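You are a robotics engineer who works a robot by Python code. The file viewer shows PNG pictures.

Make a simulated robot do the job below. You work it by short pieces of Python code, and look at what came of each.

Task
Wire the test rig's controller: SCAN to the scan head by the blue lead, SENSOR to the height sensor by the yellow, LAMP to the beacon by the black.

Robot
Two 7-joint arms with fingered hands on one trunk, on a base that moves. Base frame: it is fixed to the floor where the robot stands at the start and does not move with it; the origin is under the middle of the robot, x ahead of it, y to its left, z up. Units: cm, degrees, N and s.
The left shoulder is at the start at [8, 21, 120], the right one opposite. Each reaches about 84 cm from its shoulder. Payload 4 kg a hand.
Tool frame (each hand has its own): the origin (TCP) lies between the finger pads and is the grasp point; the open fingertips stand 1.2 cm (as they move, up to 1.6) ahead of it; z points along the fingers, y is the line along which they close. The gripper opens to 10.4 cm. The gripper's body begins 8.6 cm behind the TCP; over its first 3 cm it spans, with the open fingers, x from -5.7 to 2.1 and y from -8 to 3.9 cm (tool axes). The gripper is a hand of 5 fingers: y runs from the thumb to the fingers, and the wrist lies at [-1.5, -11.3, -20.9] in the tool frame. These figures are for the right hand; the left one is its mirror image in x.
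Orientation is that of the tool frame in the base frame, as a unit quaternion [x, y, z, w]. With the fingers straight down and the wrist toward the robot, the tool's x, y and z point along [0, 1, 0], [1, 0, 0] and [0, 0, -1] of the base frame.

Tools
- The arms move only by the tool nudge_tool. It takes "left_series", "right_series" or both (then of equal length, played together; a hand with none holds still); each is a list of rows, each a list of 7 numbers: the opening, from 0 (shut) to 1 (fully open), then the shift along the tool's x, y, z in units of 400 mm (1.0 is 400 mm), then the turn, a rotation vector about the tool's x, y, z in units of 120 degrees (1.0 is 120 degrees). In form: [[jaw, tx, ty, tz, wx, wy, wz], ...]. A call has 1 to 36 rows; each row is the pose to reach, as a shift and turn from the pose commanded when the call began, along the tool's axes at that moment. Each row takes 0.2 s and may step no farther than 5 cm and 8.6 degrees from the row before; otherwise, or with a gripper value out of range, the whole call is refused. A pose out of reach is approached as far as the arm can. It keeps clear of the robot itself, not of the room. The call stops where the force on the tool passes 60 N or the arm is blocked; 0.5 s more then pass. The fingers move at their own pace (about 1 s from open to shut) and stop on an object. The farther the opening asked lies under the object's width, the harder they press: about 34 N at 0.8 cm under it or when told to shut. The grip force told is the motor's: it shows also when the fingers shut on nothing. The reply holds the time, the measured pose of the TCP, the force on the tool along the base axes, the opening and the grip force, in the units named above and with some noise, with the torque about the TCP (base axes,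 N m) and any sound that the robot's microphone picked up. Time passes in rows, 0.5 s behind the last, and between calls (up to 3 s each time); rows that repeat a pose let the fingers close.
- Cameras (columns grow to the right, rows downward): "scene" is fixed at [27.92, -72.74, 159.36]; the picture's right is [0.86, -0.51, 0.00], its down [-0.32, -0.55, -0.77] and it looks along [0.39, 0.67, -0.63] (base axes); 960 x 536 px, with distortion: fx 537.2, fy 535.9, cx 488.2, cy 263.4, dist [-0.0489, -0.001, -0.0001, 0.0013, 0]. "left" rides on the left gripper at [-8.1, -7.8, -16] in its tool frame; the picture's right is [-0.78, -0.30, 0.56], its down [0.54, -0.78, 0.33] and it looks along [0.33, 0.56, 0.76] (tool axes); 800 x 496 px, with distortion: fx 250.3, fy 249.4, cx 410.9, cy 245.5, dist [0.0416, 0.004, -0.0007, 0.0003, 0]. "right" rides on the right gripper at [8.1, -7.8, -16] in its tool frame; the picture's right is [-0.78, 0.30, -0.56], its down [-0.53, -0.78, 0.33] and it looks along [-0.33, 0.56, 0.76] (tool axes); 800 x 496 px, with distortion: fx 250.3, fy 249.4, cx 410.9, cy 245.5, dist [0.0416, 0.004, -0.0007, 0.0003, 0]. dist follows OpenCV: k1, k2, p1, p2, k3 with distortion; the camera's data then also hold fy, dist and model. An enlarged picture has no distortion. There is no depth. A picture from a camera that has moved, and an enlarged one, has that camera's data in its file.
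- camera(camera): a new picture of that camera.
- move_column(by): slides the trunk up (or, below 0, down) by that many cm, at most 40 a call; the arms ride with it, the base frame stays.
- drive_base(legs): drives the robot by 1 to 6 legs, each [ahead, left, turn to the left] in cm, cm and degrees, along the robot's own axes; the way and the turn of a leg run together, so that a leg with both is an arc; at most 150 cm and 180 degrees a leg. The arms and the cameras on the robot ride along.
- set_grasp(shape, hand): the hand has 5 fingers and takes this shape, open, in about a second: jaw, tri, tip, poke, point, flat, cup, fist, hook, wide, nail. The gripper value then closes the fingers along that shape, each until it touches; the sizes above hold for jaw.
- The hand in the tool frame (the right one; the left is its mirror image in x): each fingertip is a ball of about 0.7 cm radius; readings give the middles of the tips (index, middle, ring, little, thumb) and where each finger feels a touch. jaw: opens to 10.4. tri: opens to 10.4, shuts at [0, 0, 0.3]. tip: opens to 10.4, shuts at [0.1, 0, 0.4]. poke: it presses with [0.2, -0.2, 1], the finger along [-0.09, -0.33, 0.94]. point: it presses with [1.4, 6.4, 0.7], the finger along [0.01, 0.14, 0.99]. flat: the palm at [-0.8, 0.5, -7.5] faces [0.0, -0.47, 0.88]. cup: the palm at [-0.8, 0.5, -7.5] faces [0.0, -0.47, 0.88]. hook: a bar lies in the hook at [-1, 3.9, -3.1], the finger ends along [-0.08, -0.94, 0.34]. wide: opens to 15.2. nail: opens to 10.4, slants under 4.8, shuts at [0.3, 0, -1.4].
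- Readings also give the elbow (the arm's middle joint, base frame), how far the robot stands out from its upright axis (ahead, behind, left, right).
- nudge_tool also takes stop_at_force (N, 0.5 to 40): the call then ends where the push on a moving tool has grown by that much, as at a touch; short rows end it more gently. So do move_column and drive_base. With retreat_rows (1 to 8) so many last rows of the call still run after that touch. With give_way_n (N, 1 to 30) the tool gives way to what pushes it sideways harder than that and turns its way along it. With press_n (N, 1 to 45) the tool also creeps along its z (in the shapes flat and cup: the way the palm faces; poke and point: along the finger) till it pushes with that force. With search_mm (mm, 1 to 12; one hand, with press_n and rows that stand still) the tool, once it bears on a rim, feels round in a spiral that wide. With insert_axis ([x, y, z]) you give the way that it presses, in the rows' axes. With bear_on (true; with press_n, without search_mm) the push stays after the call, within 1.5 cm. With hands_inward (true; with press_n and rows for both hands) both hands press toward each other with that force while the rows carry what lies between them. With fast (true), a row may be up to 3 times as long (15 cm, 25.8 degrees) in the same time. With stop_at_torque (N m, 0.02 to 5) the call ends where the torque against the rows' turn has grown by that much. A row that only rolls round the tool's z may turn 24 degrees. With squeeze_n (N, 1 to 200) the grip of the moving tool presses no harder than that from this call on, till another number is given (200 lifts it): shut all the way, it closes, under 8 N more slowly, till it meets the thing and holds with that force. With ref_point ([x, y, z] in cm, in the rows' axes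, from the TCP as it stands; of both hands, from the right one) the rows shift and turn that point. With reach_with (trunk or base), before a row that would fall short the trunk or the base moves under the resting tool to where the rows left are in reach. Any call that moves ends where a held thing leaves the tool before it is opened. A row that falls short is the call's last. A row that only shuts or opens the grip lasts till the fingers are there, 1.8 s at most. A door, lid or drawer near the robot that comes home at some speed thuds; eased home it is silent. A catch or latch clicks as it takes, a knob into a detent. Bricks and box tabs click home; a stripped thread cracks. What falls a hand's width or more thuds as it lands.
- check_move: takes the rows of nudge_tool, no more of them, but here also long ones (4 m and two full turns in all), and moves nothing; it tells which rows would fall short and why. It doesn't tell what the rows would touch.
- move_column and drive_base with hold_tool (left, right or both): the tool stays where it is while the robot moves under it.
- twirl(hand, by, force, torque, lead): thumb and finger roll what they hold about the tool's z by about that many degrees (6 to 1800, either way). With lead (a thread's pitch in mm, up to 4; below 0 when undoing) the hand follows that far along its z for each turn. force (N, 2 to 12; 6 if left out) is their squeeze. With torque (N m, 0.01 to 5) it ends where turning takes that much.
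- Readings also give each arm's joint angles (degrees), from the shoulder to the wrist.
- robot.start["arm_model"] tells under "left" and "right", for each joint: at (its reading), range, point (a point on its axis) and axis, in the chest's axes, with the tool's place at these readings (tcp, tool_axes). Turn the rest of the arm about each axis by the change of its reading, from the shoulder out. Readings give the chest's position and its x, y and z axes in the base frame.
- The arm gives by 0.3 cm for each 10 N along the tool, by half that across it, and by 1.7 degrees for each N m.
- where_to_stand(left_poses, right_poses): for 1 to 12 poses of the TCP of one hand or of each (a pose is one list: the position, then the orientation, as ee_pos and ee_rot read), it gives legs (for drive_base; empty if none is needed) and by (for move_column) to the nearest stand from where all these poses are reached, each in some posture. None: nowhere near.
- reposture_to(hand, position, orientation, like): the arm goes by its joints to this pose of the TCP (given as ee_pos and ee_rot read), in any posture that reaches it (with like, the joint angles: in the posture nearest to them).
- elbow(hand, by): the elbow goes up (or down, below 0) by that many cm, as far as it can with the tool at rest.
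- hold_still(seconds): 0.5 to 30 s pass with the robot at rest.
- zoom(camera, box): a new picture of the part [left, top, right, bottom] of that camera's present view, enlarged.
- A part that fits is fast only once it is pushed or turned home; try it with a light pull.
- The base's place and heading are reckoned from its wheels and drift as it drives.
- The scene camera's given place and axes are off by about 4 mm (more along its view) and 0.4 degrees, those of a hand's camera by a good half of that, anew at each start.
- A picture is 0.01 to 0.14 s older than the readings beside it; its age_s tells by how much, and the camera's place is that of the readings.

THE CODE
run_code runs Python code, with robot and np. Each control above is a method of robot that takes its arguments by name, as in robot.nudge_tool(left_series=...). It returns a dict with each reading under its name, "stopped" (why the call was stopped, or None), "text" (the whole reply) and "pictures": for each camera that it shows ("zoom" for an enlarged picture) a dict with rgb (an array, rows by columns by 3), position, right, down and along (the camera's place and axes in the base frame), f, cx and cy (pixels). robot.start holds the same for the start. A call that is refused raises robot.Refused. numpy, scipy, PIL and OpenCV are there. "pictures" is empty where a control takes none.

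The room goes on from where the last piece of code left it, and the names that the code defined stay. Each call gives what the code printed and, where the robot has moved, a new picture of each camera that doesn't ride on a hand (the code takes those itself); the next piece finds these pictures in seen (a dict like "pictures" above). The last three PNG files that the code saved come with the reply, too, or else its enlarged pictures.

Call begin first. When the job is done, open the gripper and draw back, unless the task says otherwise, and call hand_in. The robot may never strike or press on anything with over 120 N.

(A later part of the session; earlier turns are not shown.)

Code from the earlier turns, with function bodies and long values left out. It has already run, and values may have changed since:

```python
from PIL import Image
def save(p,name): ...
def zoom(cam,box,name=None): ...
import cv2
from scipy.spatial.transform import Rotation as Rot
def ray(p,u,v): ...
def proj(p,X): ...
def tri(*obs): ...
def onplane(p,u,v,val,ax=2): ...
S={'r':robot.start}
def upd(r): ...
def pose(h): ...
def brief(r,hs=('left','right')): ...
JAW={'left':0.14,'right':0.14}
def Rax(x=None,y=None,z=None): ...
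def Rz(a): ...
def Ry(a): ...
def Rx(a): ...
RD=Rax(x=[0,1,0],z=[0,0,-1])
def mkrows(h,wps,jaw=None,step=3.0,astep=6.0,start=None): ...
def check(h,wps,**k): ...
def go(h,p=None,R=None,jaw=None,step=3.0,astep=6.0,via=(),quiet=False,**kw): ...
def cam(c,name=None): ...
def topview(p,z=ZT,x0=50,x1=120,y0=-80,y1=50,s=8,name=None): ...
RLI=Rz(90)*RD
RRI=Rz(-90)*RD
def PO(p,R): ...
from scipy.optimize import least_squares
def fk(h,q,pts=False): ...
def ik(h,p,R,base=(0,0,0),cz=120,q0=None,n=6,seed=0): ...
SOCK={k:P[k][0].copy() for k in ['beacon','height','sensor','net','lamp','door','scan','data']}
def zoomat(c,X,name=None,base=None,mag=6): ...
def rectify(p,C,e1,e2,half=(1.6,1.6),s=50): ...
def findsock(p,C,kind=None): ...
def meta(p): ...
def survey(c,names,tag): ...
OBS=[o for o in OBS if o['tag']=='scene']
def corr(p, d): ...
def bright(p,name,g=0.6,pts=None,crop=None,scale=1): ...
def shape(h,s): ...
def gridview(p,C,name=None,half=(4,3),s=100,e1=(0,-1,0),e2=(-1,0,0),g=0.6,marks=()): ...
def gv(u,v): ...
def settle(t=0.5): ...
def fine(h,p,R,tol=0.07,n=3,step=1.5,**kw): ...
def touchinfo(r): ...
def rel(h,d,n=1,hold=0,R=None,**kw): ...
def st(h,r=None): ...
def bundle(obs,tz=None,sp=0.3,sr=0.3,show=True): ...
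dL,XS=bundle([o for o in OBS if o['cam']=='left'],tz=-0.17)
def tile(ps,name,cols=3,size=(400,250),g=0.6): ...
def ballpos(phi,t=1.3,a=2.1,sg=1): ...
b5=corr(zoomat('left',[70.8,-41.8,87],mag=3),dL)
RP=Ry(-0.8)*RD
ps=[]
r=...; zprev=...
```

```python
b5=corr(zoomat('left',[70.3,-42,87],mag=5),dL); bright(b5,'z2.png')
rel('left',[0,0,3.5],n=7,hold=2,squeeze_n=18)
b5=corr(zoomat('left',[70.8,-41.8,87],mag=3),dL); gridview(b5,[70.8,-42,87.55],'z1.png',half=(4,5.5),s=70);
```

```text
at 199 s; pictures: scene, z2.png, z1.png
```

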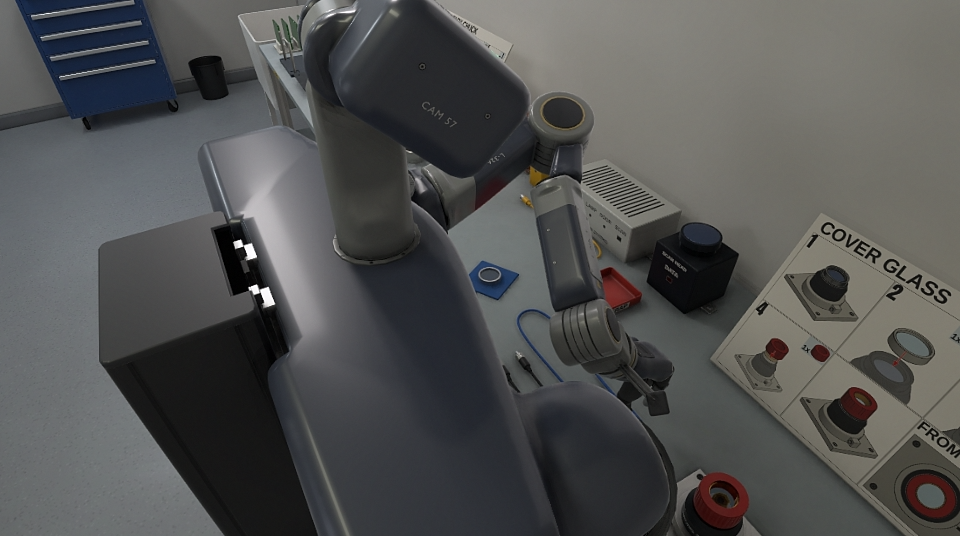

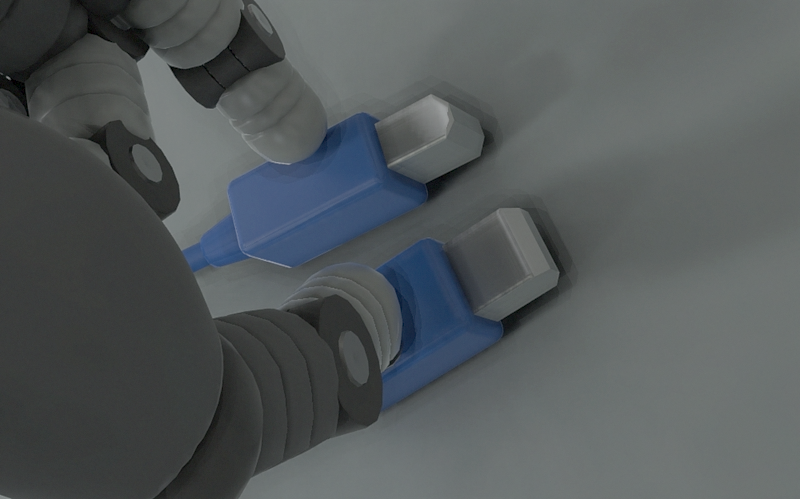

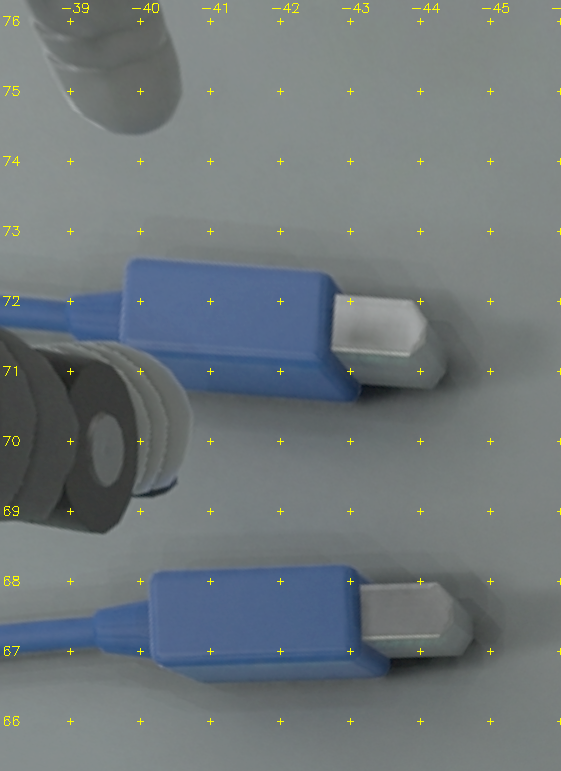

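```python
go('left',[71.9,-41.25,95],RD,quiet=True)
shape('left','tri')
JAW['left']=0.23; r=rel('left',[0,0,0],hold=4); print(r['left_fingertips'],r['left_width'])
fine('left',[71.9,-41.25,89.3],Rz(-3)*RD,tol=0.15)
r=go('left',[71.9,-41.25,87.38],Rz(-3)*RD,step=0.25,stop_at_force=4); r=settle(); st('left')
JAW['left']=0.0; r=rel('left',[0,0,0],hold=3,squeeze_n=18); st('left',r)
rel('left',[0,0,1.0],n=3,hold=1)
go('left',[76.5,-40.3,88.3],RD,step=0.7,quiet=True); settle()
r=go('left',[76.5,-40.3,87.36],RD,step=0.15,stop_at_force=4); 
JAW['left']=0.3; r=rel('left',[0,0,0],hold=3); st('left',r)
rel('left',[0,0,3],n=4)
JAW['left']=0.03
fine('left',[73.5,-40.3,89.8],Ry(-12)*RD,tol=0.2); print(S['r']['left_fingertips'])
b5=corr(zoomat('left',[75,-40.8,87],mag=4),dL); gridview(b5,[75,-41,87.55],'z1.png',half=(4,3.5),s=90);
```

```text
[[-0.82, 5.33, 0.47], [0.9, 5.64, 0.38], [2.34, -0.71, -5.62], [3.68, -0.83, -6.23], [-0.01, -5.84, 0.14]] 9.48
[[-0.74, 1.92, 0.41], [0.85, 1.88, 0.43], [2.34, -0.71, -5.62], [3.63, -0.82, -6.25], [-0.02, -2.0, 0.31]] 2.26
t=205.8 stopped=None
 left p=[71.8, -41.24, 89.29] q=[0.725, 0.688, -0.003, 0.001] F=[-0.3, 0.5, 0.3] M=[0.02, -0.02, -0.02] w=2.26 g=0.1
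t=207.8 stopped=None
 left p=[72.07, -41.27, 87.29] q=[0.725, 0.688, 0.002, 0.003] F=[0.4, 0.4, 0.3] M=[-0.02, 0.01, -0.01] w=2.26 g=0.1
p [72.06, -41.28, 87.31] F [0.0, -0.59, -0.13] w 2.26 g 0.1 []
p [71.93, -41.17, 87.43] F [0.08, 0.05, 0.07] w 0.99 g 18.0 ['left_touch: [[-0.91, 0.75, 0.28], [0.91, 0.79, 0.37], -, -, [0.04, -0.69, 0.23]]']
t=214.9 stopped=None
 left p=[76.46, -40.28, 87.19] q=[0.706, 0.709, -0.003, 0.0] F=[-0.1, -0.2, -0.7] M=[0.0, 0.01, -0.03] w=1.03 g=17.5
p [76.45, -40.27, 87.19] F [-0.12, 0.06, -0.04] w 3.0 g 0.1 []
t=220.7 stopped=None
 left p=[73.48, -40.32, 89.77] q=[0.704, 0.703, 0.074, 0.074] F=[-0.2, -0.6, 0.1] M=[0.02, -0.04, 0.01] w=0.23 g=0.0
[[-0.98, 0.8, 0.43], [0.87, 0.82, 0.43], [2.48, -0.66, -5.61], [3.59, -0.76, -6.23], [0.02, -0.92, 0.37]]
at 221 s; pictures: scene, z1.png
```

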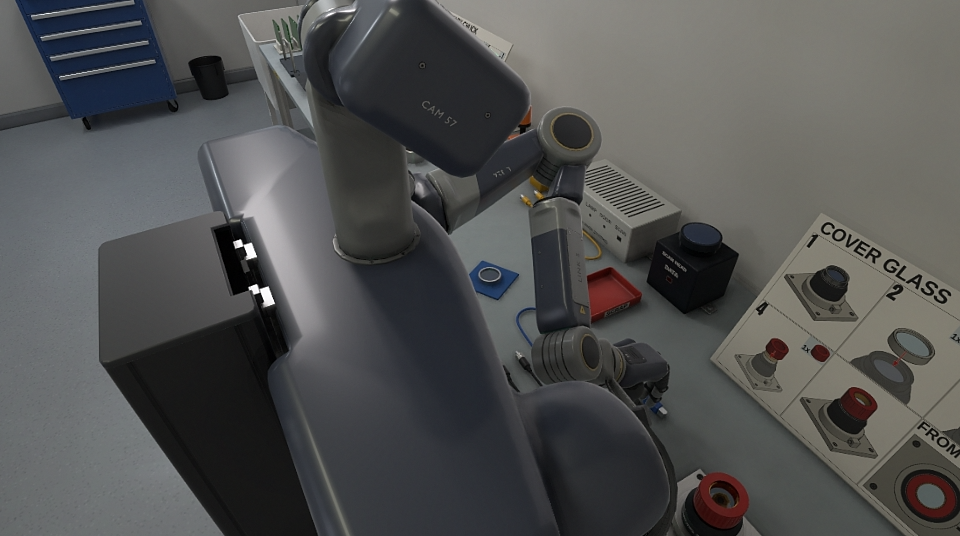

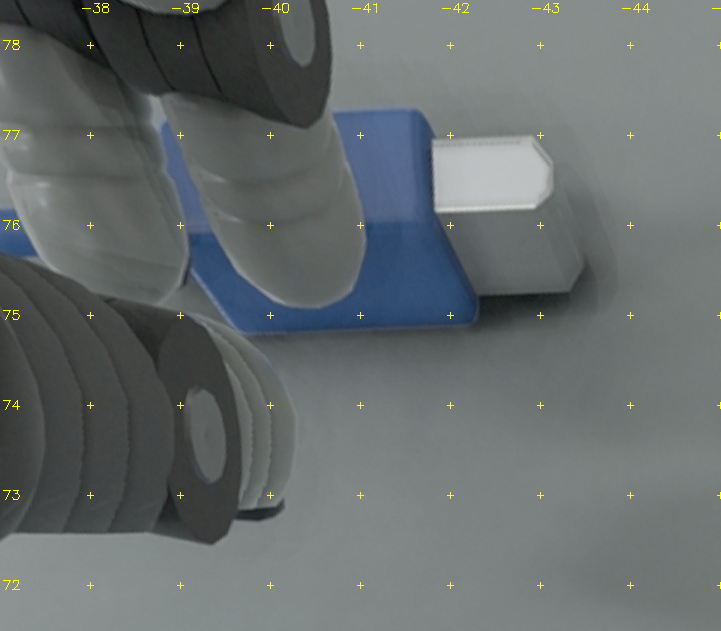

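```python
def handpose(I,tilt,d,piv):
    R=Ry(-tilt)*RD
    tcp=np.array(piv,float)+np.array([I[0],0,I[1]])-R.apply([0,d/2-0.05,0.42])
    return tcp,R,float((d-1.45)/10.2)
def Ipos(phi,t,a=2.1):
    c,s=np.cos(np.radians(phi)),np.sin(np.radians(phi)); return (-a*c+t*s,a*s+t*c)
def seq(h,poses,start,hold=1,**kw):
    # poses: (p,R,jaw); start: nominal commanded pose (p,R)
    p0,R0=start; rows=[]
    for p,R,j in poses:
        rows.append([float(j)]+[float(x) for x in R0.inv().apply(np.array(p)-p0)/40]+[float(x) for x in np.degrees((R0.inv()*R).as_rotvec())/120])
    rows+=[rows[-1]]*hold; JAW[h]=float(poses[-1][2])
    return upd(robot.nudge_tool(**{h+'_series':rows},**kw))
piv=[77.28,-40.3,86.0]
cur=handpose((-2.55,1.45),18,1.756,piv)
fine('left',cur[0],cur[1],tol=0.1,step=0.6); st('left')
ps=[]
for phi,t,tilt,d in [(0,1.4,18,1.756),(12,1.35,20,1.756),(25,1.3,22,1.756),(40,1.25,22,2.15),(55,1.25,22,2.15),(70,1.25,22,2.55)]:
    nx=handpose(Ipos(phi,t),tilt,d,piv); r=seq('left',[nx],cur[:2],hold=1); cur=nx; st('left',r)
    ps.append(zoomat('left',[76.8,-41,87],mag=6))
tile(ps,'t.png')
```

```text
t=224.5 stopped=None
 left p=[73.89, -40.13, 87.55] q=[0.698, 0.699, 0.111, 0.112] F=[-0.3, -0.1, 0.8] M=[0.01, 0.02, 0.0] w=0.39 g=0.0
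p [73.89, -40.13, 87.55] F [-0.24, -0.3, 0.17] w 0.39 g 0.0 []
p [74.25, -40.27, 87.57] F [-0.9, 0.4, 0.1] w 0.39 g 0.0 []
p [74.52, -40.3, 87.87] F [0.0, -0.7, -0.1] w 0.39 g 0.1 []
p [75.07, -40.19, 88.16] F [0.3, -0.3, 0.1] w 0.39 g 0.1 []
p [75.28, -40.27, 88.24] F [0.0, 0.6, -1.7] w 0.75 g 0.1 []
p [75.91, -40.28, 88.4] F [0.3, 1.0, 0.1] w 0.77 g 0.1 []
p [76.38, -40.22, 88.26] F [0.0, 0.2, -1.2] w 1.17 g 0.0 []
at 228 s; pictures: scene, t.png
```

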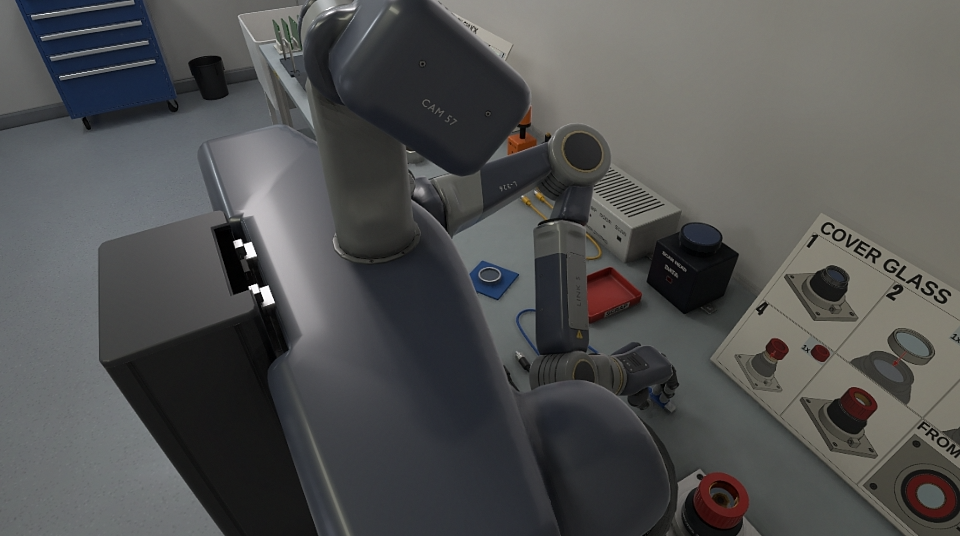

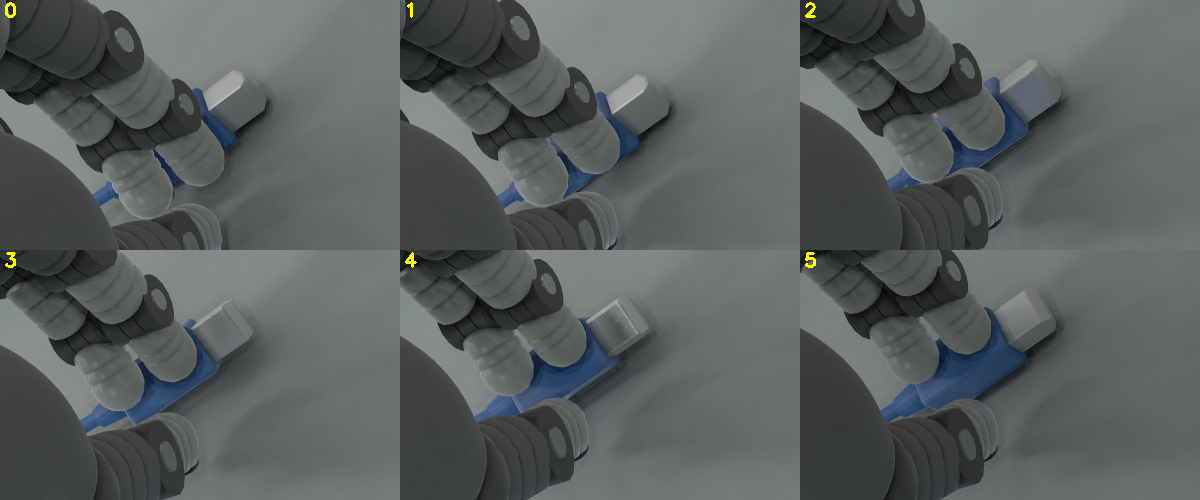

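```python
b5=corr(zoomat('left',[77.5,-40.8,87],mag=6),dL); gridview(b5,[77.5,-41,86.05],'z1.png',half=(3.5,3),s=100); bright(b5,'z2.png')
def tips(h):
    p,R=pose(h); return (p+R.apply(np.array(S['r'][h+'_fingertips']))).round(2)
print(tips('left')[[0,1,4]])
```

```text
[[ 77.68 -41.15  88.42]
 [ 77.7  -39.32  88.36]
 [ 75.22 -40.26  87.45]]
at 228 s; pictures: z1.png, z2.png
```

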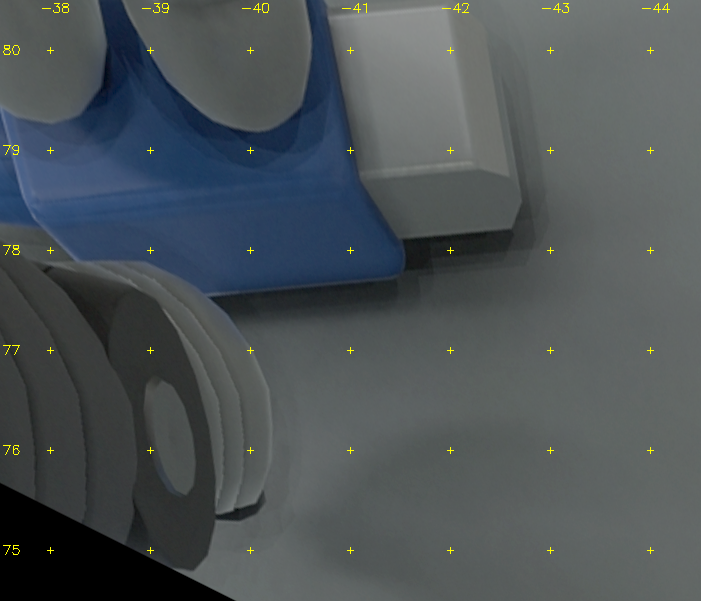

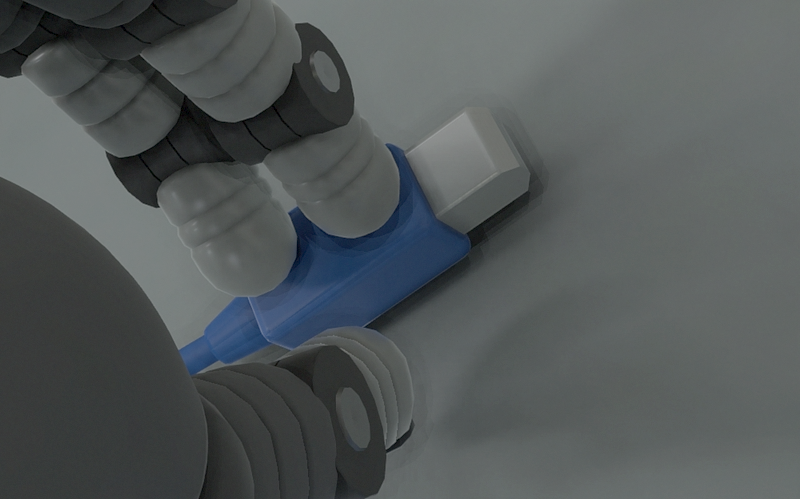

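```python
piv=[77.45,-40.1,86.0]
ps=[]
for I,tilt,d in [((0.8,2.33),24,2.55),((1.3,2.2),24,2.55),((1.75,2.15),24,2.9)]:
    nx=handpose(I,tilt,d,piv); r=seq('left',[nx],cur[:2],hold=1); cur=nx; st('left',r)
    ps.append(zoomat('left',[77.8,-41,87],mag=6))
print(tips('left')[[0,1,4]])
L=[handpose(I,tilt,d,piv) for I,tilt,d in [((2.15,1.92),17,3.25),((2.4,1.5),10,3.25),((2.45,1.15),4,3.25)]]
r=seq('left',L,cur[:2],hold=0); cur=L[-1]; st('left',r); ps.append(zoomat('left',[77.8,-41,87],mag=6))
print(tips('left')[[0,1,4]])
tile(ps,'t.png',cols=2,size=(600,375))
```

```text
p [76.87, -39.93, 88.12] F [-0.6, -0.7, 0.8] w 1.18 g 0.1 []
p [77.43, -40.11, 88.1] F [-0.6, 0.8, -0.6] w 1.18 g 0.0 []
p [77.67, -40.1, 87.94] F [0.3, 0.2, 0.1] w 1.57 g 0.0 []
[[ 79.19 -41.07  88.2 ]
 [ 79.23 -39.18  88.24]
 [ 76.38 -39.98  87.05]]
p [78.13, -39.92, 87.52] F [-0.6, 0.3, 0.9] w 1.93 g 0.1 []
[[ 79.94 -40.79  87.23]
 [ 79.73 -39.06  87.25]
 [ 76.42 -39.97  87.09]]
at 231 s; pictures: scene, t.png
```

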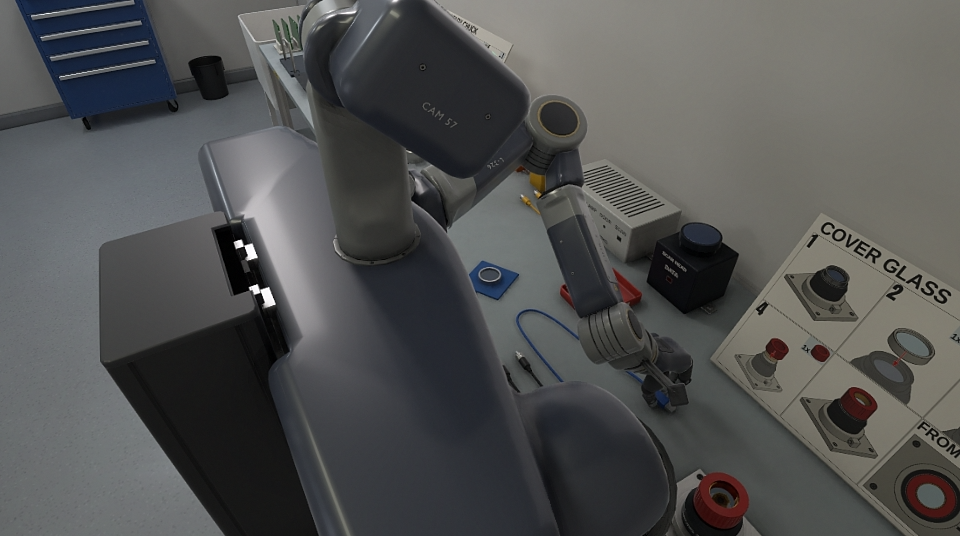

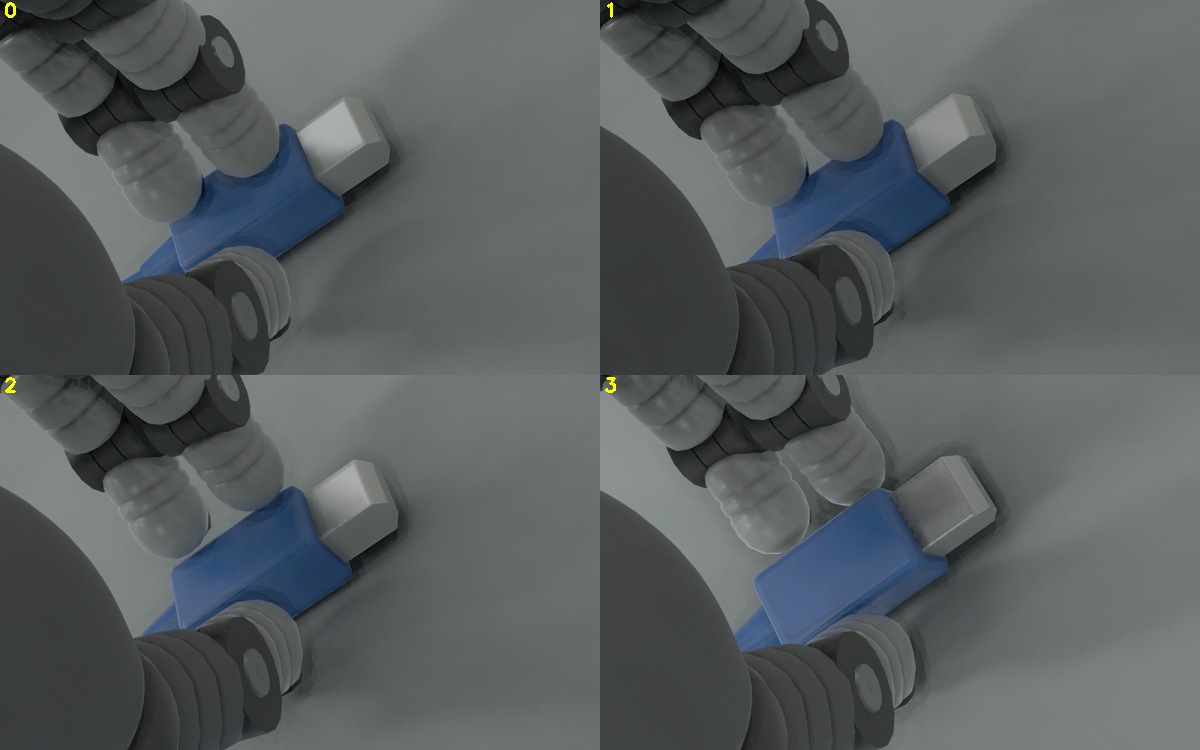

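```python
nx=handpose((2.42,0.8),0,3.25,piv); r=seq('left',[nx],cur[:2],hold=2); cur=nx; st('left',r); print(tips('left')[[0,1,4]])
JAW['left']=0.0; r=rel('left',[0,0,0],hold=3,squeeze_n=22); st('left',r); print(r['left_fingertips'])
r=rel('left',[0,0,4],n=5,hold=2); st('left',r)
p,R=pose('left')
h1=corr(zoomat('left',p+R.apply([-1,0,0.5]),mag=6),dL); bright(h1,'z2.png')
def totool(pic,h):
    p,R=pose(h); q=dict(pic); q['position']=R.inv().apply(np.array(pic['position'])-p)
    for k in ('right','down','along'): q[k]=R.inv().apply(np.array(pic[k]))
    return q
h1t=totool(h1,'left'); print(h1t['position'])
```

```text
p [78.26, -40.0, 87.3] F [-0.36, -0.65, 0.11] w 1.93 g 0.1 []
[[ 80.04 -40.87  86.87]
 [ 79.84 -39.14  86.92]
 [ 76.52 -40.04  86.99]]
p [78.27, -39.99, 87.3] F [0.14, 0.12, 0.26] w 1.21 g 22.0 ['left_touch: [[-0.81, 0.95, 0.44], [0.86, 0.8, 0.42], -, -, [0.02, -0.72, 0.15]]']
[[-0.76, 1.32, 0.36], [0.9, 1.36, 0.31], [2.57, -0.68, -6.41], [3.55, -0.52, -6.83], [0.03, -1.32, 0.17]]
p [78.17, -39.84, 91.29] F [-0.23, 0.2, 0.07] w 1.21 g 21.7 ['left_touch: [[-0.77, 0.96, 0.29], [0.93, 0.82, 0.37], -, -, [-0.06, -0.71, 0.2]]']
[ -8.39605517  -7.78422117 -16.11290671]
at 235 s; pictures: scene, z2.png
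```

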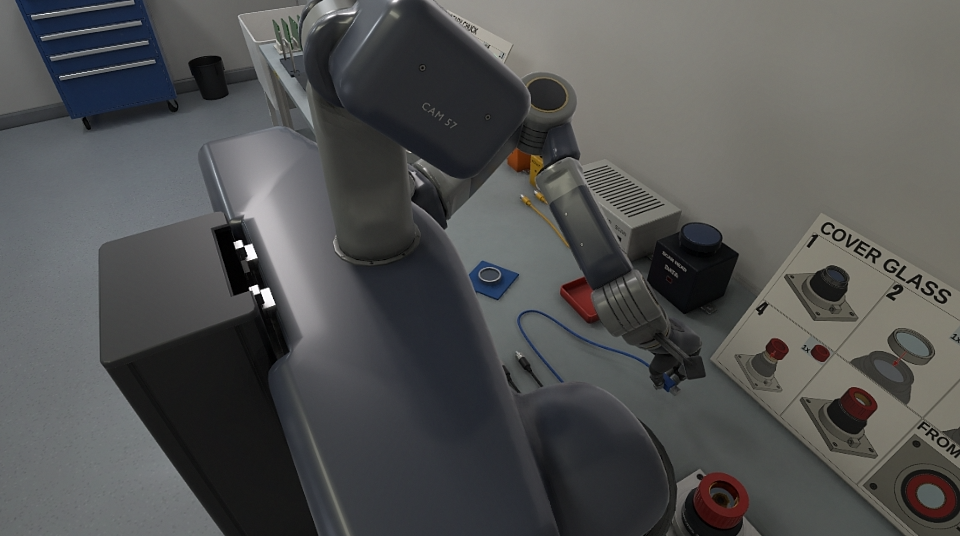

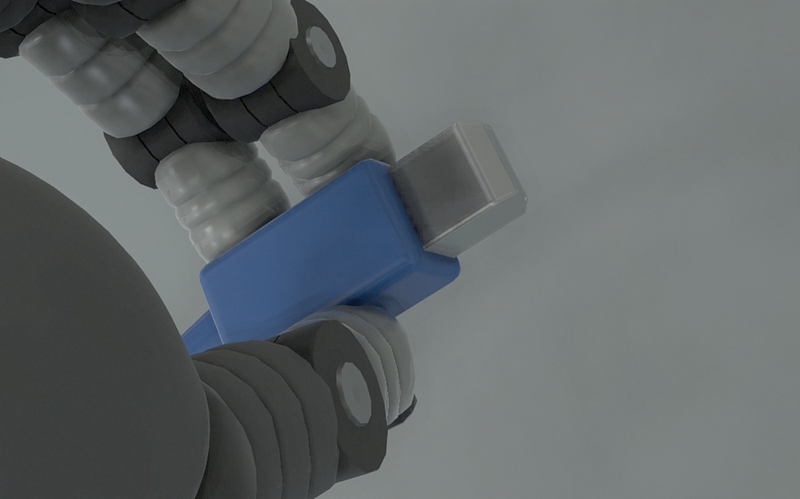

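```python
MOUNT={'left':dict(position=np.array([-8.1,-7.8,-16.])),'right':dict(position=np.array([8.1,-7.8,-16.]))}
def mount_from(h,n=12):
    M=[]
    for i in range(n):
        r=upd(robot.camera(camera=h)); 
    return None
# exact mount axes from the look direction and the stated right/down
def ortho(r,d,a):
    U,_,Vt=np.linalg.svd(np.column_stack([r,d,a])); return U@Vt
MR={'left':ortho([-0.7766,-0.2973,0.5555],[0.5351,-0.7766,0.3324],[0.3326,0.5554,0.7622]),
    'right':ortho([-0.7766,0.2973,-0.5555],[-0.5351,-0.7766,0.3324],[-0.3326,0.5554,0.7622])}
acc=[]
for o in OBS:
    pass
print(np.column_stack([h1t['right'],h1t['down'],h1t['along']]).round(3)); print(MR['left'].round(3))
DC={'left':dL,'right':np.zeros(6)}
def toolcam(pic,h):
    q=dict(pic); q['position']=MOUNT[h]['position']; q['right'],q['down'],q['along']=MR[h].T
    return corr(q,DC[h])
def truepose(pic,h):
    # tool pose implied by a raw picture's camera data
    Rc=np.column_stack([pic['right'],pic['down'],pic['along']]); R=Rot.from_matrix(Rc@MR[h].T)
    return np.array(pic['position'])-R.apply(MOUNT[h]['position']),R
h1t=toolcam(h1,'left'); print(h1t['position'])
# plug frame: a along the nose, b lateral (tool y), c down (tool z); origin = centre of body front face
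def blue_pts():
    return dict(ntf=(1.15,.59,-.39),ntn=(1.15,-.59,-.39),nbn=(1.15,-.59,.39),rtn=(0,-.59,-.39),btfb=(-2.95,.75,-.65),btff=(-.05,.75,-.65),bbnf=(-.05,-.75,.65))
def plugT(v,h):
    sg=-1 if h=='left' else 1
    B=np.diag([sg,1,1.]); R=Rot.from_rotvec(np.radians(v[3:6])).as_matrix()
    return lambda a: v[:3]+R@(B@np.array(a,float))
def fitblue(pc,uv,h,zprior=0.6,yprior=0.05):
    M=blue_pts()
    def res(v):
        T=plugT(v,h); out=[]
        for k,x in uv.items(): out+=list((proj(pc,T(M[k]))-x)/2.5)
        c=T((-1.5,0,0)); return np.r_[out,(c[1]-yprior)/0.08,(c[2]-zprior)/0.15,v[3:]/8]
    s=least_squares(res,np.r_[-1.5 if h=='left' else 1.5,0,0.5,0,0,0]); T=plugT(s.x,h)
    print('pose',s.x.round(2),'res',np.round(s.fun,1),'tip',T((1.35,0,0)).round(2),'ctr',T((-1.5,0,0)).round(2))
    return s.x
def drawblue(pc,T,name):
    im=(255*(np.asarray(pc['rgb'])/255.)**0.6).astype(np.uint8).copy()
    def box(a0,a1,b0,c0,b1,c1,col):
        q0=[T((a0,s*b0,t*c0)) for s,t in((1,1),(1,-1),(-1,-1),(-1,1))]; q1=[T((a1,s*b1,t*c1)) for s,t in((1,1),(1,-1),(-1,-1),(-1,1))]
        for i in range(4):
            for A,B in((q0[i],q0[(i+1)%4]),(q1[i],q1[(i+1)%4]),(q0[i],q1[i])):
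                cv2.line(im,tuple(int(round(x)) for x in proj(pc,A)),tuple(int(round(x)) for x in proj(pc,B)),col,1,cv2.LINE_AA)
    box(-3,0,.8,.7,.8,.7,(255,255,0)); box(0,1.15,.6,.4,.6,.4,(255,0,0)); box(1.15,1.35,.6,.4,.52,.15,(255,0,0))
    Image.fromarray(im).save(name)
v1=fitblue(h1t,dict(ntf=(454,124),ntn=(496,201),nbn=(524,212),rtn=(424,247),btfb=(202,270),btff=(372,160),bbnf=(460,272)),'left')
drawblue(h1t,plugT(v1,'left'),'z1.png')
```

```text
[[-0.776  0.536  0.332]
 [-0.299 -0.776  0.556]
 [ 0.555  0.333  0.762]]
[[-0.777  0.535  0.333]
 [-0.297 -0.777  0.555]
 [ 0.555  0.332  0.762]]
[ -8.29193363  -7.86250115 -16.16974681]
pose [-1.43  0.24  0.57 -3.04 -0.23 -1.89] res [ 1.3 -0.6  0.2  0.1 -0.2  0.  -0.5  0.8 -0.2  0.6 -1.3 -0.9  1.1  0.6
  1.8 -0.2 -0.4 -0.  -0.2] tip [-2.78  0.29  0.56] ctr [0.07 0.19 0.57]
at 235 s; pictures: z1.png
```

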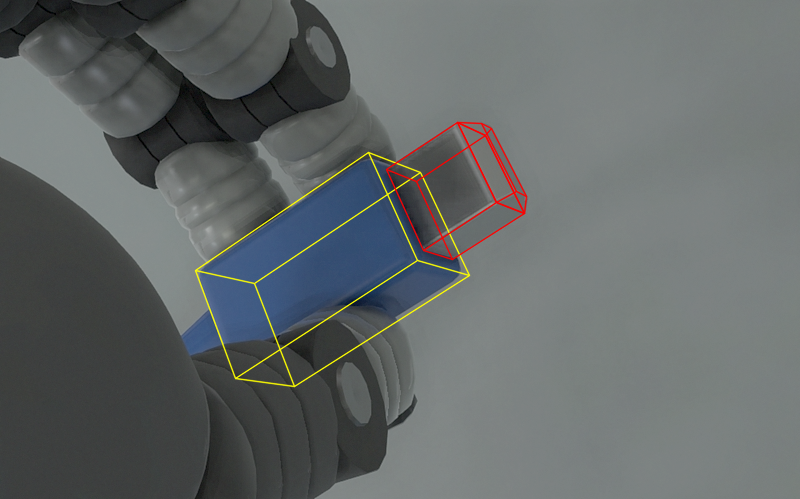

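```python
YAW=-1.6
def insertpose(h,v,sock,gap,tiplen=1.35,yaw=None,roll=0):
    yaw=YAW if yaw is None else yaw
    Ri=Rz(yaw)*Rx(roll)*(RLI if h=='left' else RRI); Rh=Ri*Rot.from_rotvec(np.radians(v[3:6])).inv()
    n=Rz(yaw).apply([1,0,0]); tip=plugT(v,h)((tiplen,0,0))
    return np.array(sock)-n*gap-Rh.apply(tip),Rh
pI,RI=insertpose('left',v1,SOCK['scan'],9); print(pI)
r=go('left',[80,-33,96],Rz(40)*RD,step=1.5,astep=4,stop_at_force=8)
r=go('left',[84,-20,96],Rz(80)*RD,step=1.5,astep=4,stop_at_force=8)
cam('left','l.png');
```

```text
[85.18333303 -7.25851574 91.8033692 ]
t=239.2 stopped=None
 left p=[80.04, -33.09, 96.04] q=[0.424, 0.906, -0.003, 0.0] F=[-0.6, -0.4, -0.1] M=[0.01, 0.01, 0.01] w=1.22 g=21.9
t=245.1 stopped=None
 left p=[84.01, -20.07, 96.05] q=[0.084, 0.997, -0.001, -0.001] F=[0.5, -1.0, 0.1] M=[-0.01, -0.01, 0.01] w=1.18 g=22.1
at 245 s; pictures: scene, l.png
```

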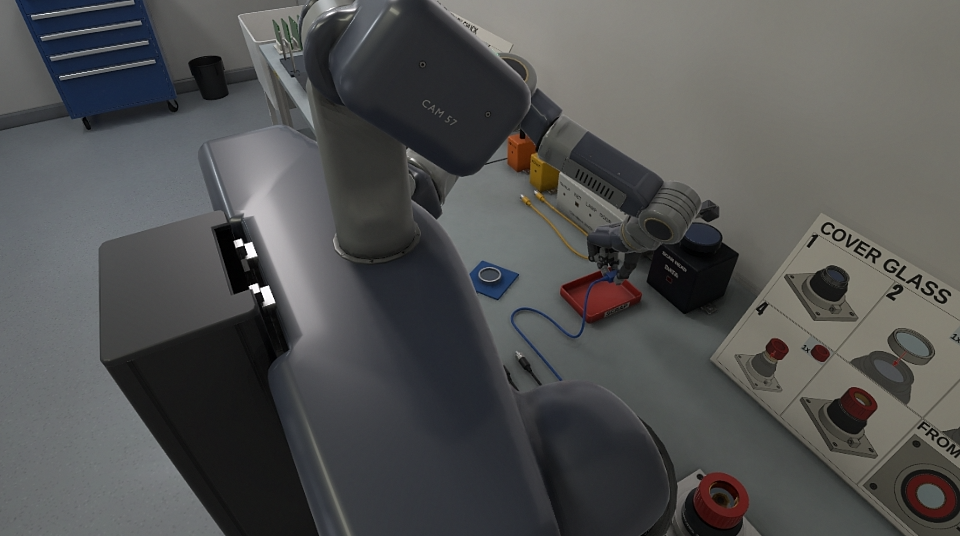

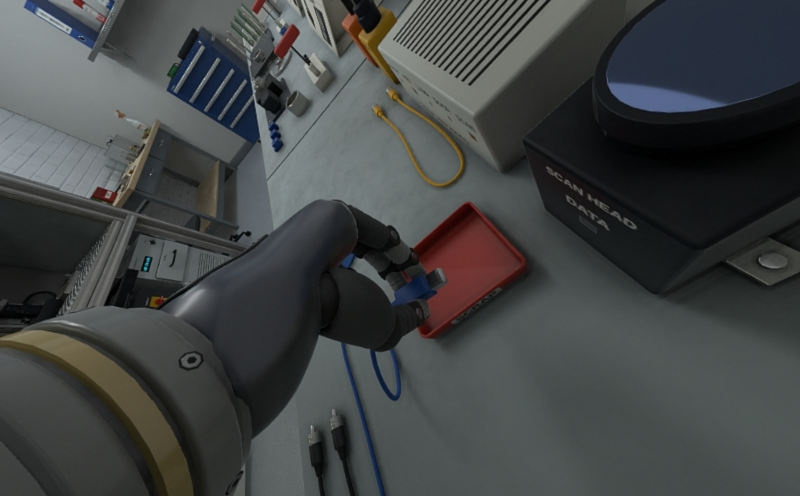

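```python
r=go('left',pI+[0,0,3],RI,step=1.5,astep=4,stop_at_force=8)
fine('left',pI,RI,tol=0.15); print(S['r']['left_joint angles'])
T=[survey('left',['door','scan'],'h')]
raw=zoomat('left',pose('left')[0]+pose('left')[1].apply([-1,0,0.5]),mag=6); h2t=toolcam(raw,'left'); drawblue(h2t,plugT(v1,'left'),'z1.png')
pI2,RI=insertpose('left',v1,SOCK['scan'],14)
fine('left',pI2,RI,tol=0.2)
T.append(survey('left',['door','scan'],'i'))
Image.fromarray(np.vstack(T)).save('t.png')
dL2,XS2=bundle([o for o in OBS if o['cam']=='left'],tz=-0.17)
```

```text
t=251.4 stopped=None
 left p=[85.15, -7.25, 94.68] q=[0.03, 0.999, -0.026, 0.001] F=[0.6, -1.3, -0.5] M=[0.01, -0.02, -0.01] w=1.13 g=22.4
t=252.8 stopped=None
 left p=[85.1, -7.17, 91.89] q=[0.03, 0.999, -0.024, -0.004] F=[0.5, 0.5, 0.3] M=[0.0, 0.02, 0.02] w=1.03 g=21.9
[37.6, 101.2, -114.3, 85.7, 78.4, -90.6, 134.5]
h door [97.09 -1.97 92.1 ] (np.float64(0.86), np.float64(0.94))
h scan [96.97 -7.26 92.09] (np.float64(0.8), np.float64(0.94))
t=256.4 stopped=None
 left p=[80.11, -7.05, 91.87] q=[0.031, 0.999, -0.027, 0.0] F=[-0.1, -0.2, 0.0] M=[-0.03, -0.03, 0.0] w=1.03 g=22.1
i door [97.09 -2.04 90.86] (np.float64(0.68), np.float64(0.7))
i scan [96.97 -7.11 90.87] (np.float64(1.32), np.float64(1.0))
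cam [ 0.01  0.02 -0.24] [0.23 0.16 0.08] sd [0.08 0.08 0.05] [0.13 0.17 0.16]
data [ 96.62 -22.38  91.23] [0.06 0.05 0.13]
door [97.1  -2.37 91.27] [0.07 0.08 0.15]
lamp [97.24  2.71 91.21] [0.09 0.11 0.18]
scan [96.98 -7.37 91.25] [0.06 0.06 0.13]
[('a', 'lamp', 0.1), ('a', 'door', 1.0), ('a', 'scan', 0.9), ('a', 'data', 0.9), ('b', 'door', 1.5), ('b', 'scan', 1.1), ('b', 'data', 0.4), ('c', 'lamp', 0.1), ('c', 'door', 0.3), ('c', 'scan', 0.3), ('c', 'data', 0.2), ('d', 'lamp', 0.3), ('d', 'door', 0.7), ('d', 'scan', 0.9), ('e', 'door', 4.3), ('e', 'scan', 4.8), ('f', 'door', 0.8), ('f', 'scan', 0.7), ('f', 'data', 0.7), ('g', 'lamp', 0.5), ('g', 'door', 0.4), ('g', 'scan', 0.4), ('g', 'data', 0.6), ('h', 'door', 17.2), ('h', 'scan', 10.9), ('i', 'door', 0.8), ('i', 'scan', 0.7)]
at 256 s; pictures: scene, z1.png, t.png
```

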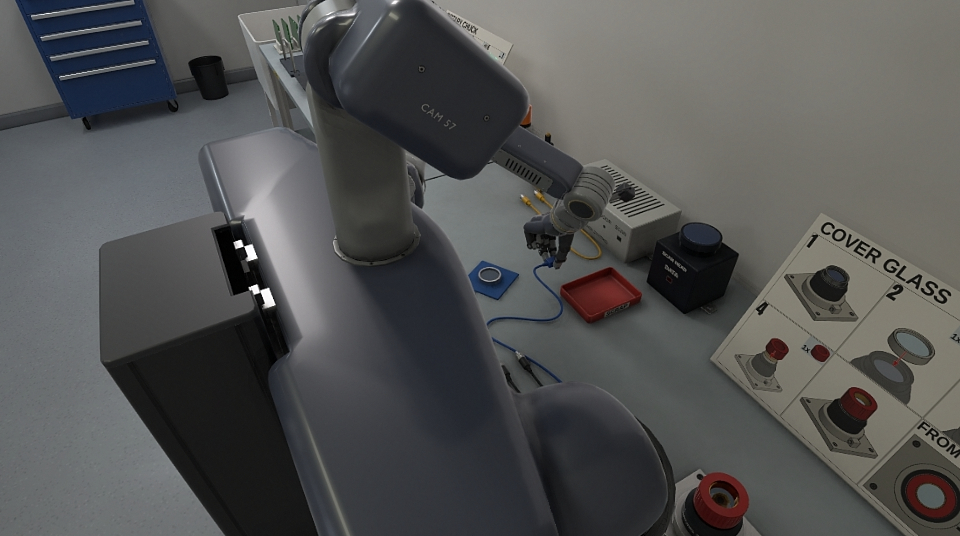

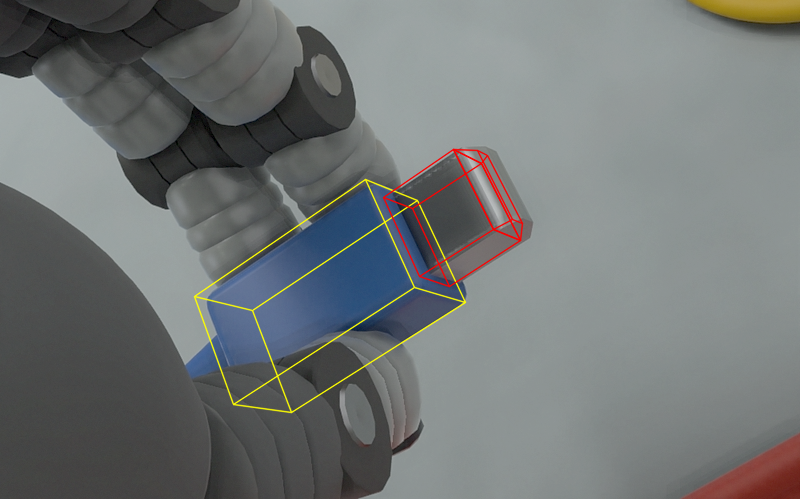

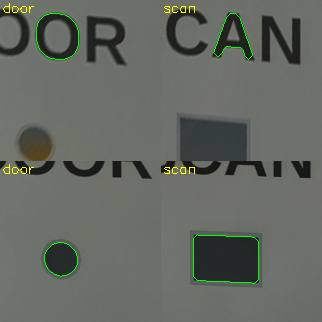

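```python
OBS=[o for o in OBS if o['tag']!='h']
st('left'); print(S['r']['left_fingertips'])
raw=zoomat('left',pose('left')[0]+pose('left')[1].apply([-1,0,0.5]),mag=6); h2t=toolcam(raw,'left'); bright(h2t,'z1.png')
zs=zoom('scene',[500,225,600,285],'z2.png')
```

```text
p [80.11, -7.05, 91.87] F [0.22, 0.11, -0.44] w 1.03 g 22.1 ['left_touch: [[-1.02, 0.78, 0.36], [0.79, 0.79, 0.43], -, -, [-0.11, -0.87, 0.24]]']
[[-1.03, 1.31, 0.42], [0.7, 1.14, 0.28], [2.51, -0.43, -6.44], [3.63, -0.66, -7.07], [-0.08, -1.34, 0.33]]
at 256 s; pictures: z1.png, z2.png
```

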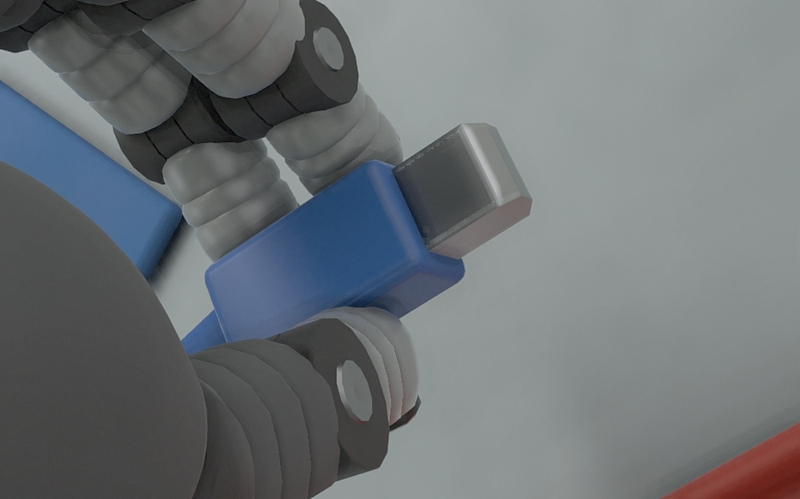

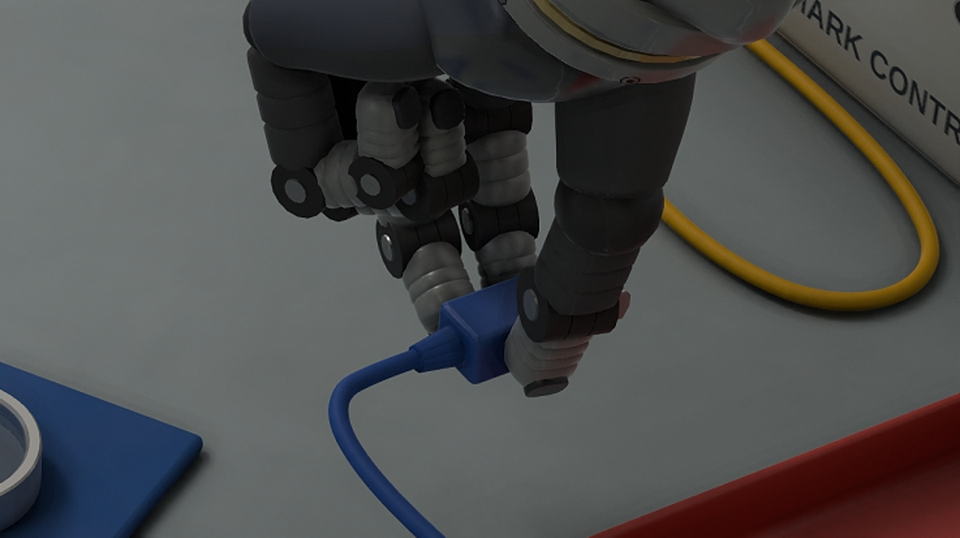

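```python
v1=fitblue(h2t,dict(ntf=(461,124),ntn=(501,205),nbn=(529,214),rtn=(429,250),btfb=(207,271),btff=(375,160),bbnf=(465,274)),'left',zprior=0.62,yprior=0.1)
dLx,XS2=bundle([o for o in OBS if o['cam']=='left'],tz=-0.17)
sk=XS2['scan']
pI,RI=insertpose('left',v1,sk,1.2); print(pI)
r=go('left',pI+[-1,0,0],RI,step=1.0,astep=4,stop_at_force=6)
fine('left',pI,RI,tol=0.1,stop_at_force=6); st('left')
cam('left','l.png'); zs=zoom('scene',[570,195,690,275],'z2.png')
```

```text
pose [-1.58  0.2   0.59 -3.68 -0.76 -1.22] res [ 0.5  0.2  0.3 -0.4 -0.2 -0.  -0.5  0.4 -0.3  0.1 -0.6 -0.3  0.9  0.2
  0.8 -0.1 -0.5 -0.1 -0.2] tip [-2.93  0.22  0.57] ctr [-0.08  0.16  0.61]
cam [ 0.07 -0.07 -0.24] [0.11 0.08 0.15] sd [0.08 0.08 0.05] [0.13 0.16 0.16]
data [ 96.64 -22.38  91.22] [0.06 0.05 0.13]
door [97.09 -2.42 91.28] [0.06 0.08 0.14]
lamp [97.25  2.71 91.19] [0.09 0.11 0.17]
scan [96.97 -7.4  91.26] [0.06 0.06 0.13]
[('a', 'lamp', 0.0), ('a', 'door', 1.4), ('a', 'scan', 1.3), ('a', 'data', 0.8), ('b', 'door', 1.2), ('b', 'scan', 1.0), ('b', 'data', 0.7), ('c', 'lamp', 0.1), ('c', 'door', 0.2), ('c', 'scan', 0.1), ('c', 'data', 0.2), ('d', 'lamp', 0.3), ('d', 'door', 0.6), ('d', 'scan', 0.8), ('e', 'door', 3.4), ('e', 'scan', 3.7), ('f', 'door', 0.6), ('f', 'scan', 0.5), ('f', 'data', 0.6), ('g', 'lamp', 0.3), ('g', 'door', 0.4), ('g', 'scan', 0.4), ('g', 'data', 0.6), ('i', 'door', 1.5), ('i', 'scan', 1.5)]
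[92.85106557 -7.40959106 91.88105233]
t=261.6 stopped=None
 left p=[91.79, -7.36, 91.93] q=[0.02, 0.999, -0.032, -0.008] F=[0.9, -0.1, -0.5] M=[0.02, -0.02, 0.02] w=1.02 g=22.1
t=263.0 stopped=None
 left p=[92.91, -7.36, 91.82] q=[0.025, 0.999, -0.033, -0.009] F=[-0.2, -0.5, 0.0] M=[-0.01, 0.0, 0.01] w=1.06 g=22.4
p [92.91, -7.36, 91.82] F [-0.16, 0.01, -0.21] w 1.06 g 22.4 ['left_touch: [[-1.08, 0.78, 0.34], [0.99, 0.8, 0.42], -, -, [-0.07, -0.85, 0.19]]']
at 263 s; pictures: scene, l.png, z2.png
```

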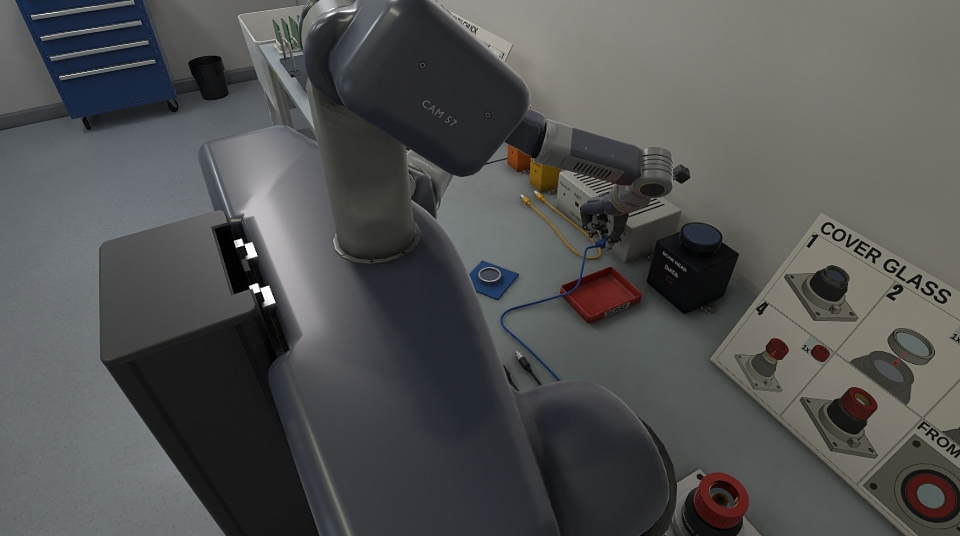

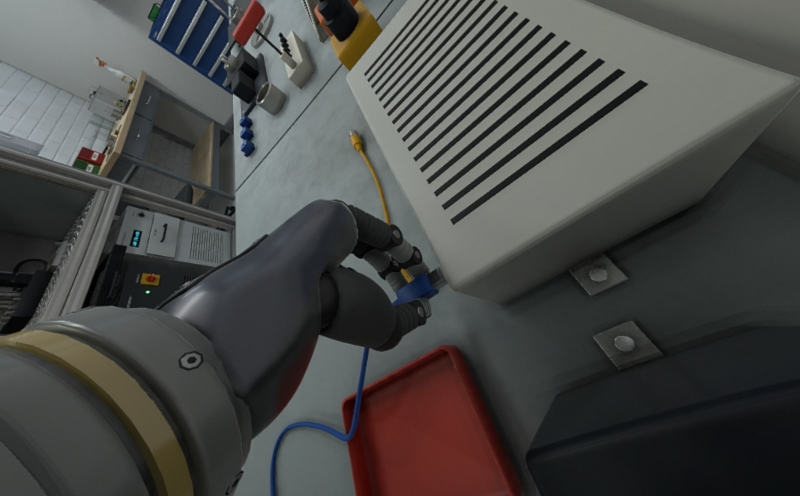

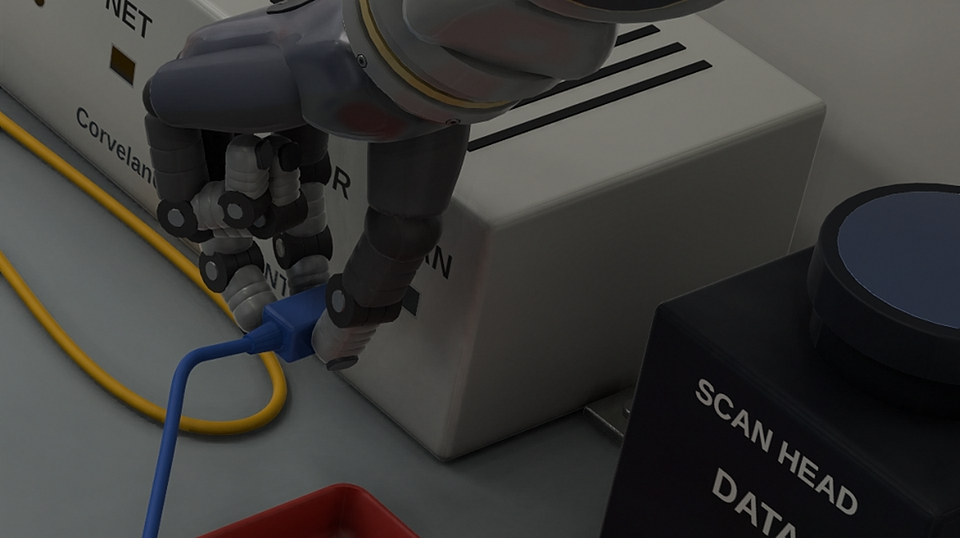

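```python
SS={'sensor':[98.7,12.14,91.13],'net':[98.53,7.07,91.14],'lamp':[98.37,2.02,91.17],'door':[98.56,-2.7,90.85],'scan':[98.42,-7.76,90.84],'data':[97.86,-23.02,90.97]}
def sceneT(k,gap,tiplen=1.35):
    Rm=Rz(YAW).as_matrix()@np.diag([1,1,-1.])
    return lambda a: np.array(SS[k])+Rm@(np.array(a,float)-[tiplen+gap,0,0])
zs=zoom('scene',[590,222,640,252]); drawblue(zs,sceneT('scan',1.15),'z2.png')
```

```text
at 263 s; pictures: z2.png
```

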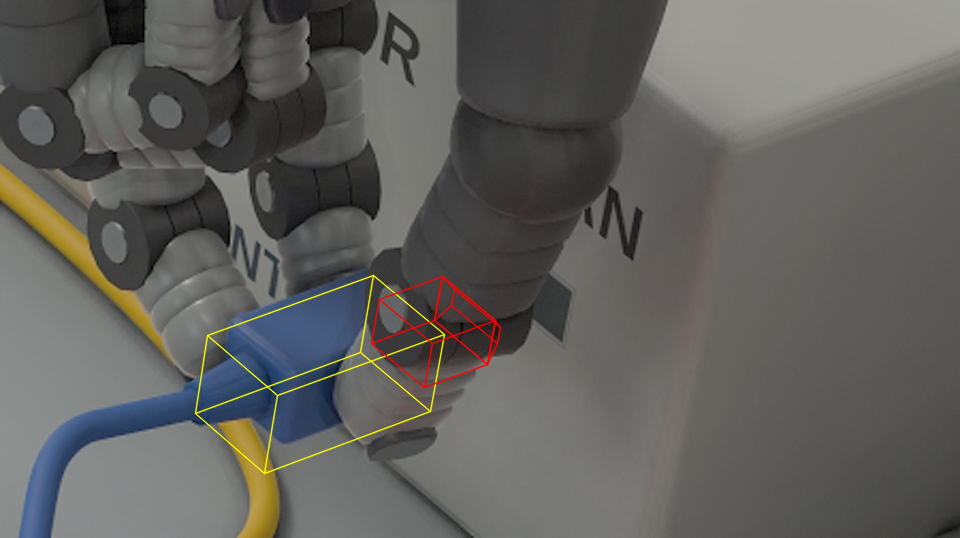

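```python
r=rel('left',[0.3,0.08,-0.32],n=2,hold=4); st('left',r)
zs=zoom('scene',[590,222,640,252]); drawblue(zs,sceneT('scan',0.65),'z2.png')
```

```text
p [93.41, -7.2, 91.38] F [0.11, -0.14, -0.15] w 1.13 g 22.1 ['left_touch: [[-0.92, 0.85, 0.45], [1.02, 0.82, 0.28], -, -, [-0.03, -0.85, 0.2]]']
at 264 s; pictures: scene, z2.png
```

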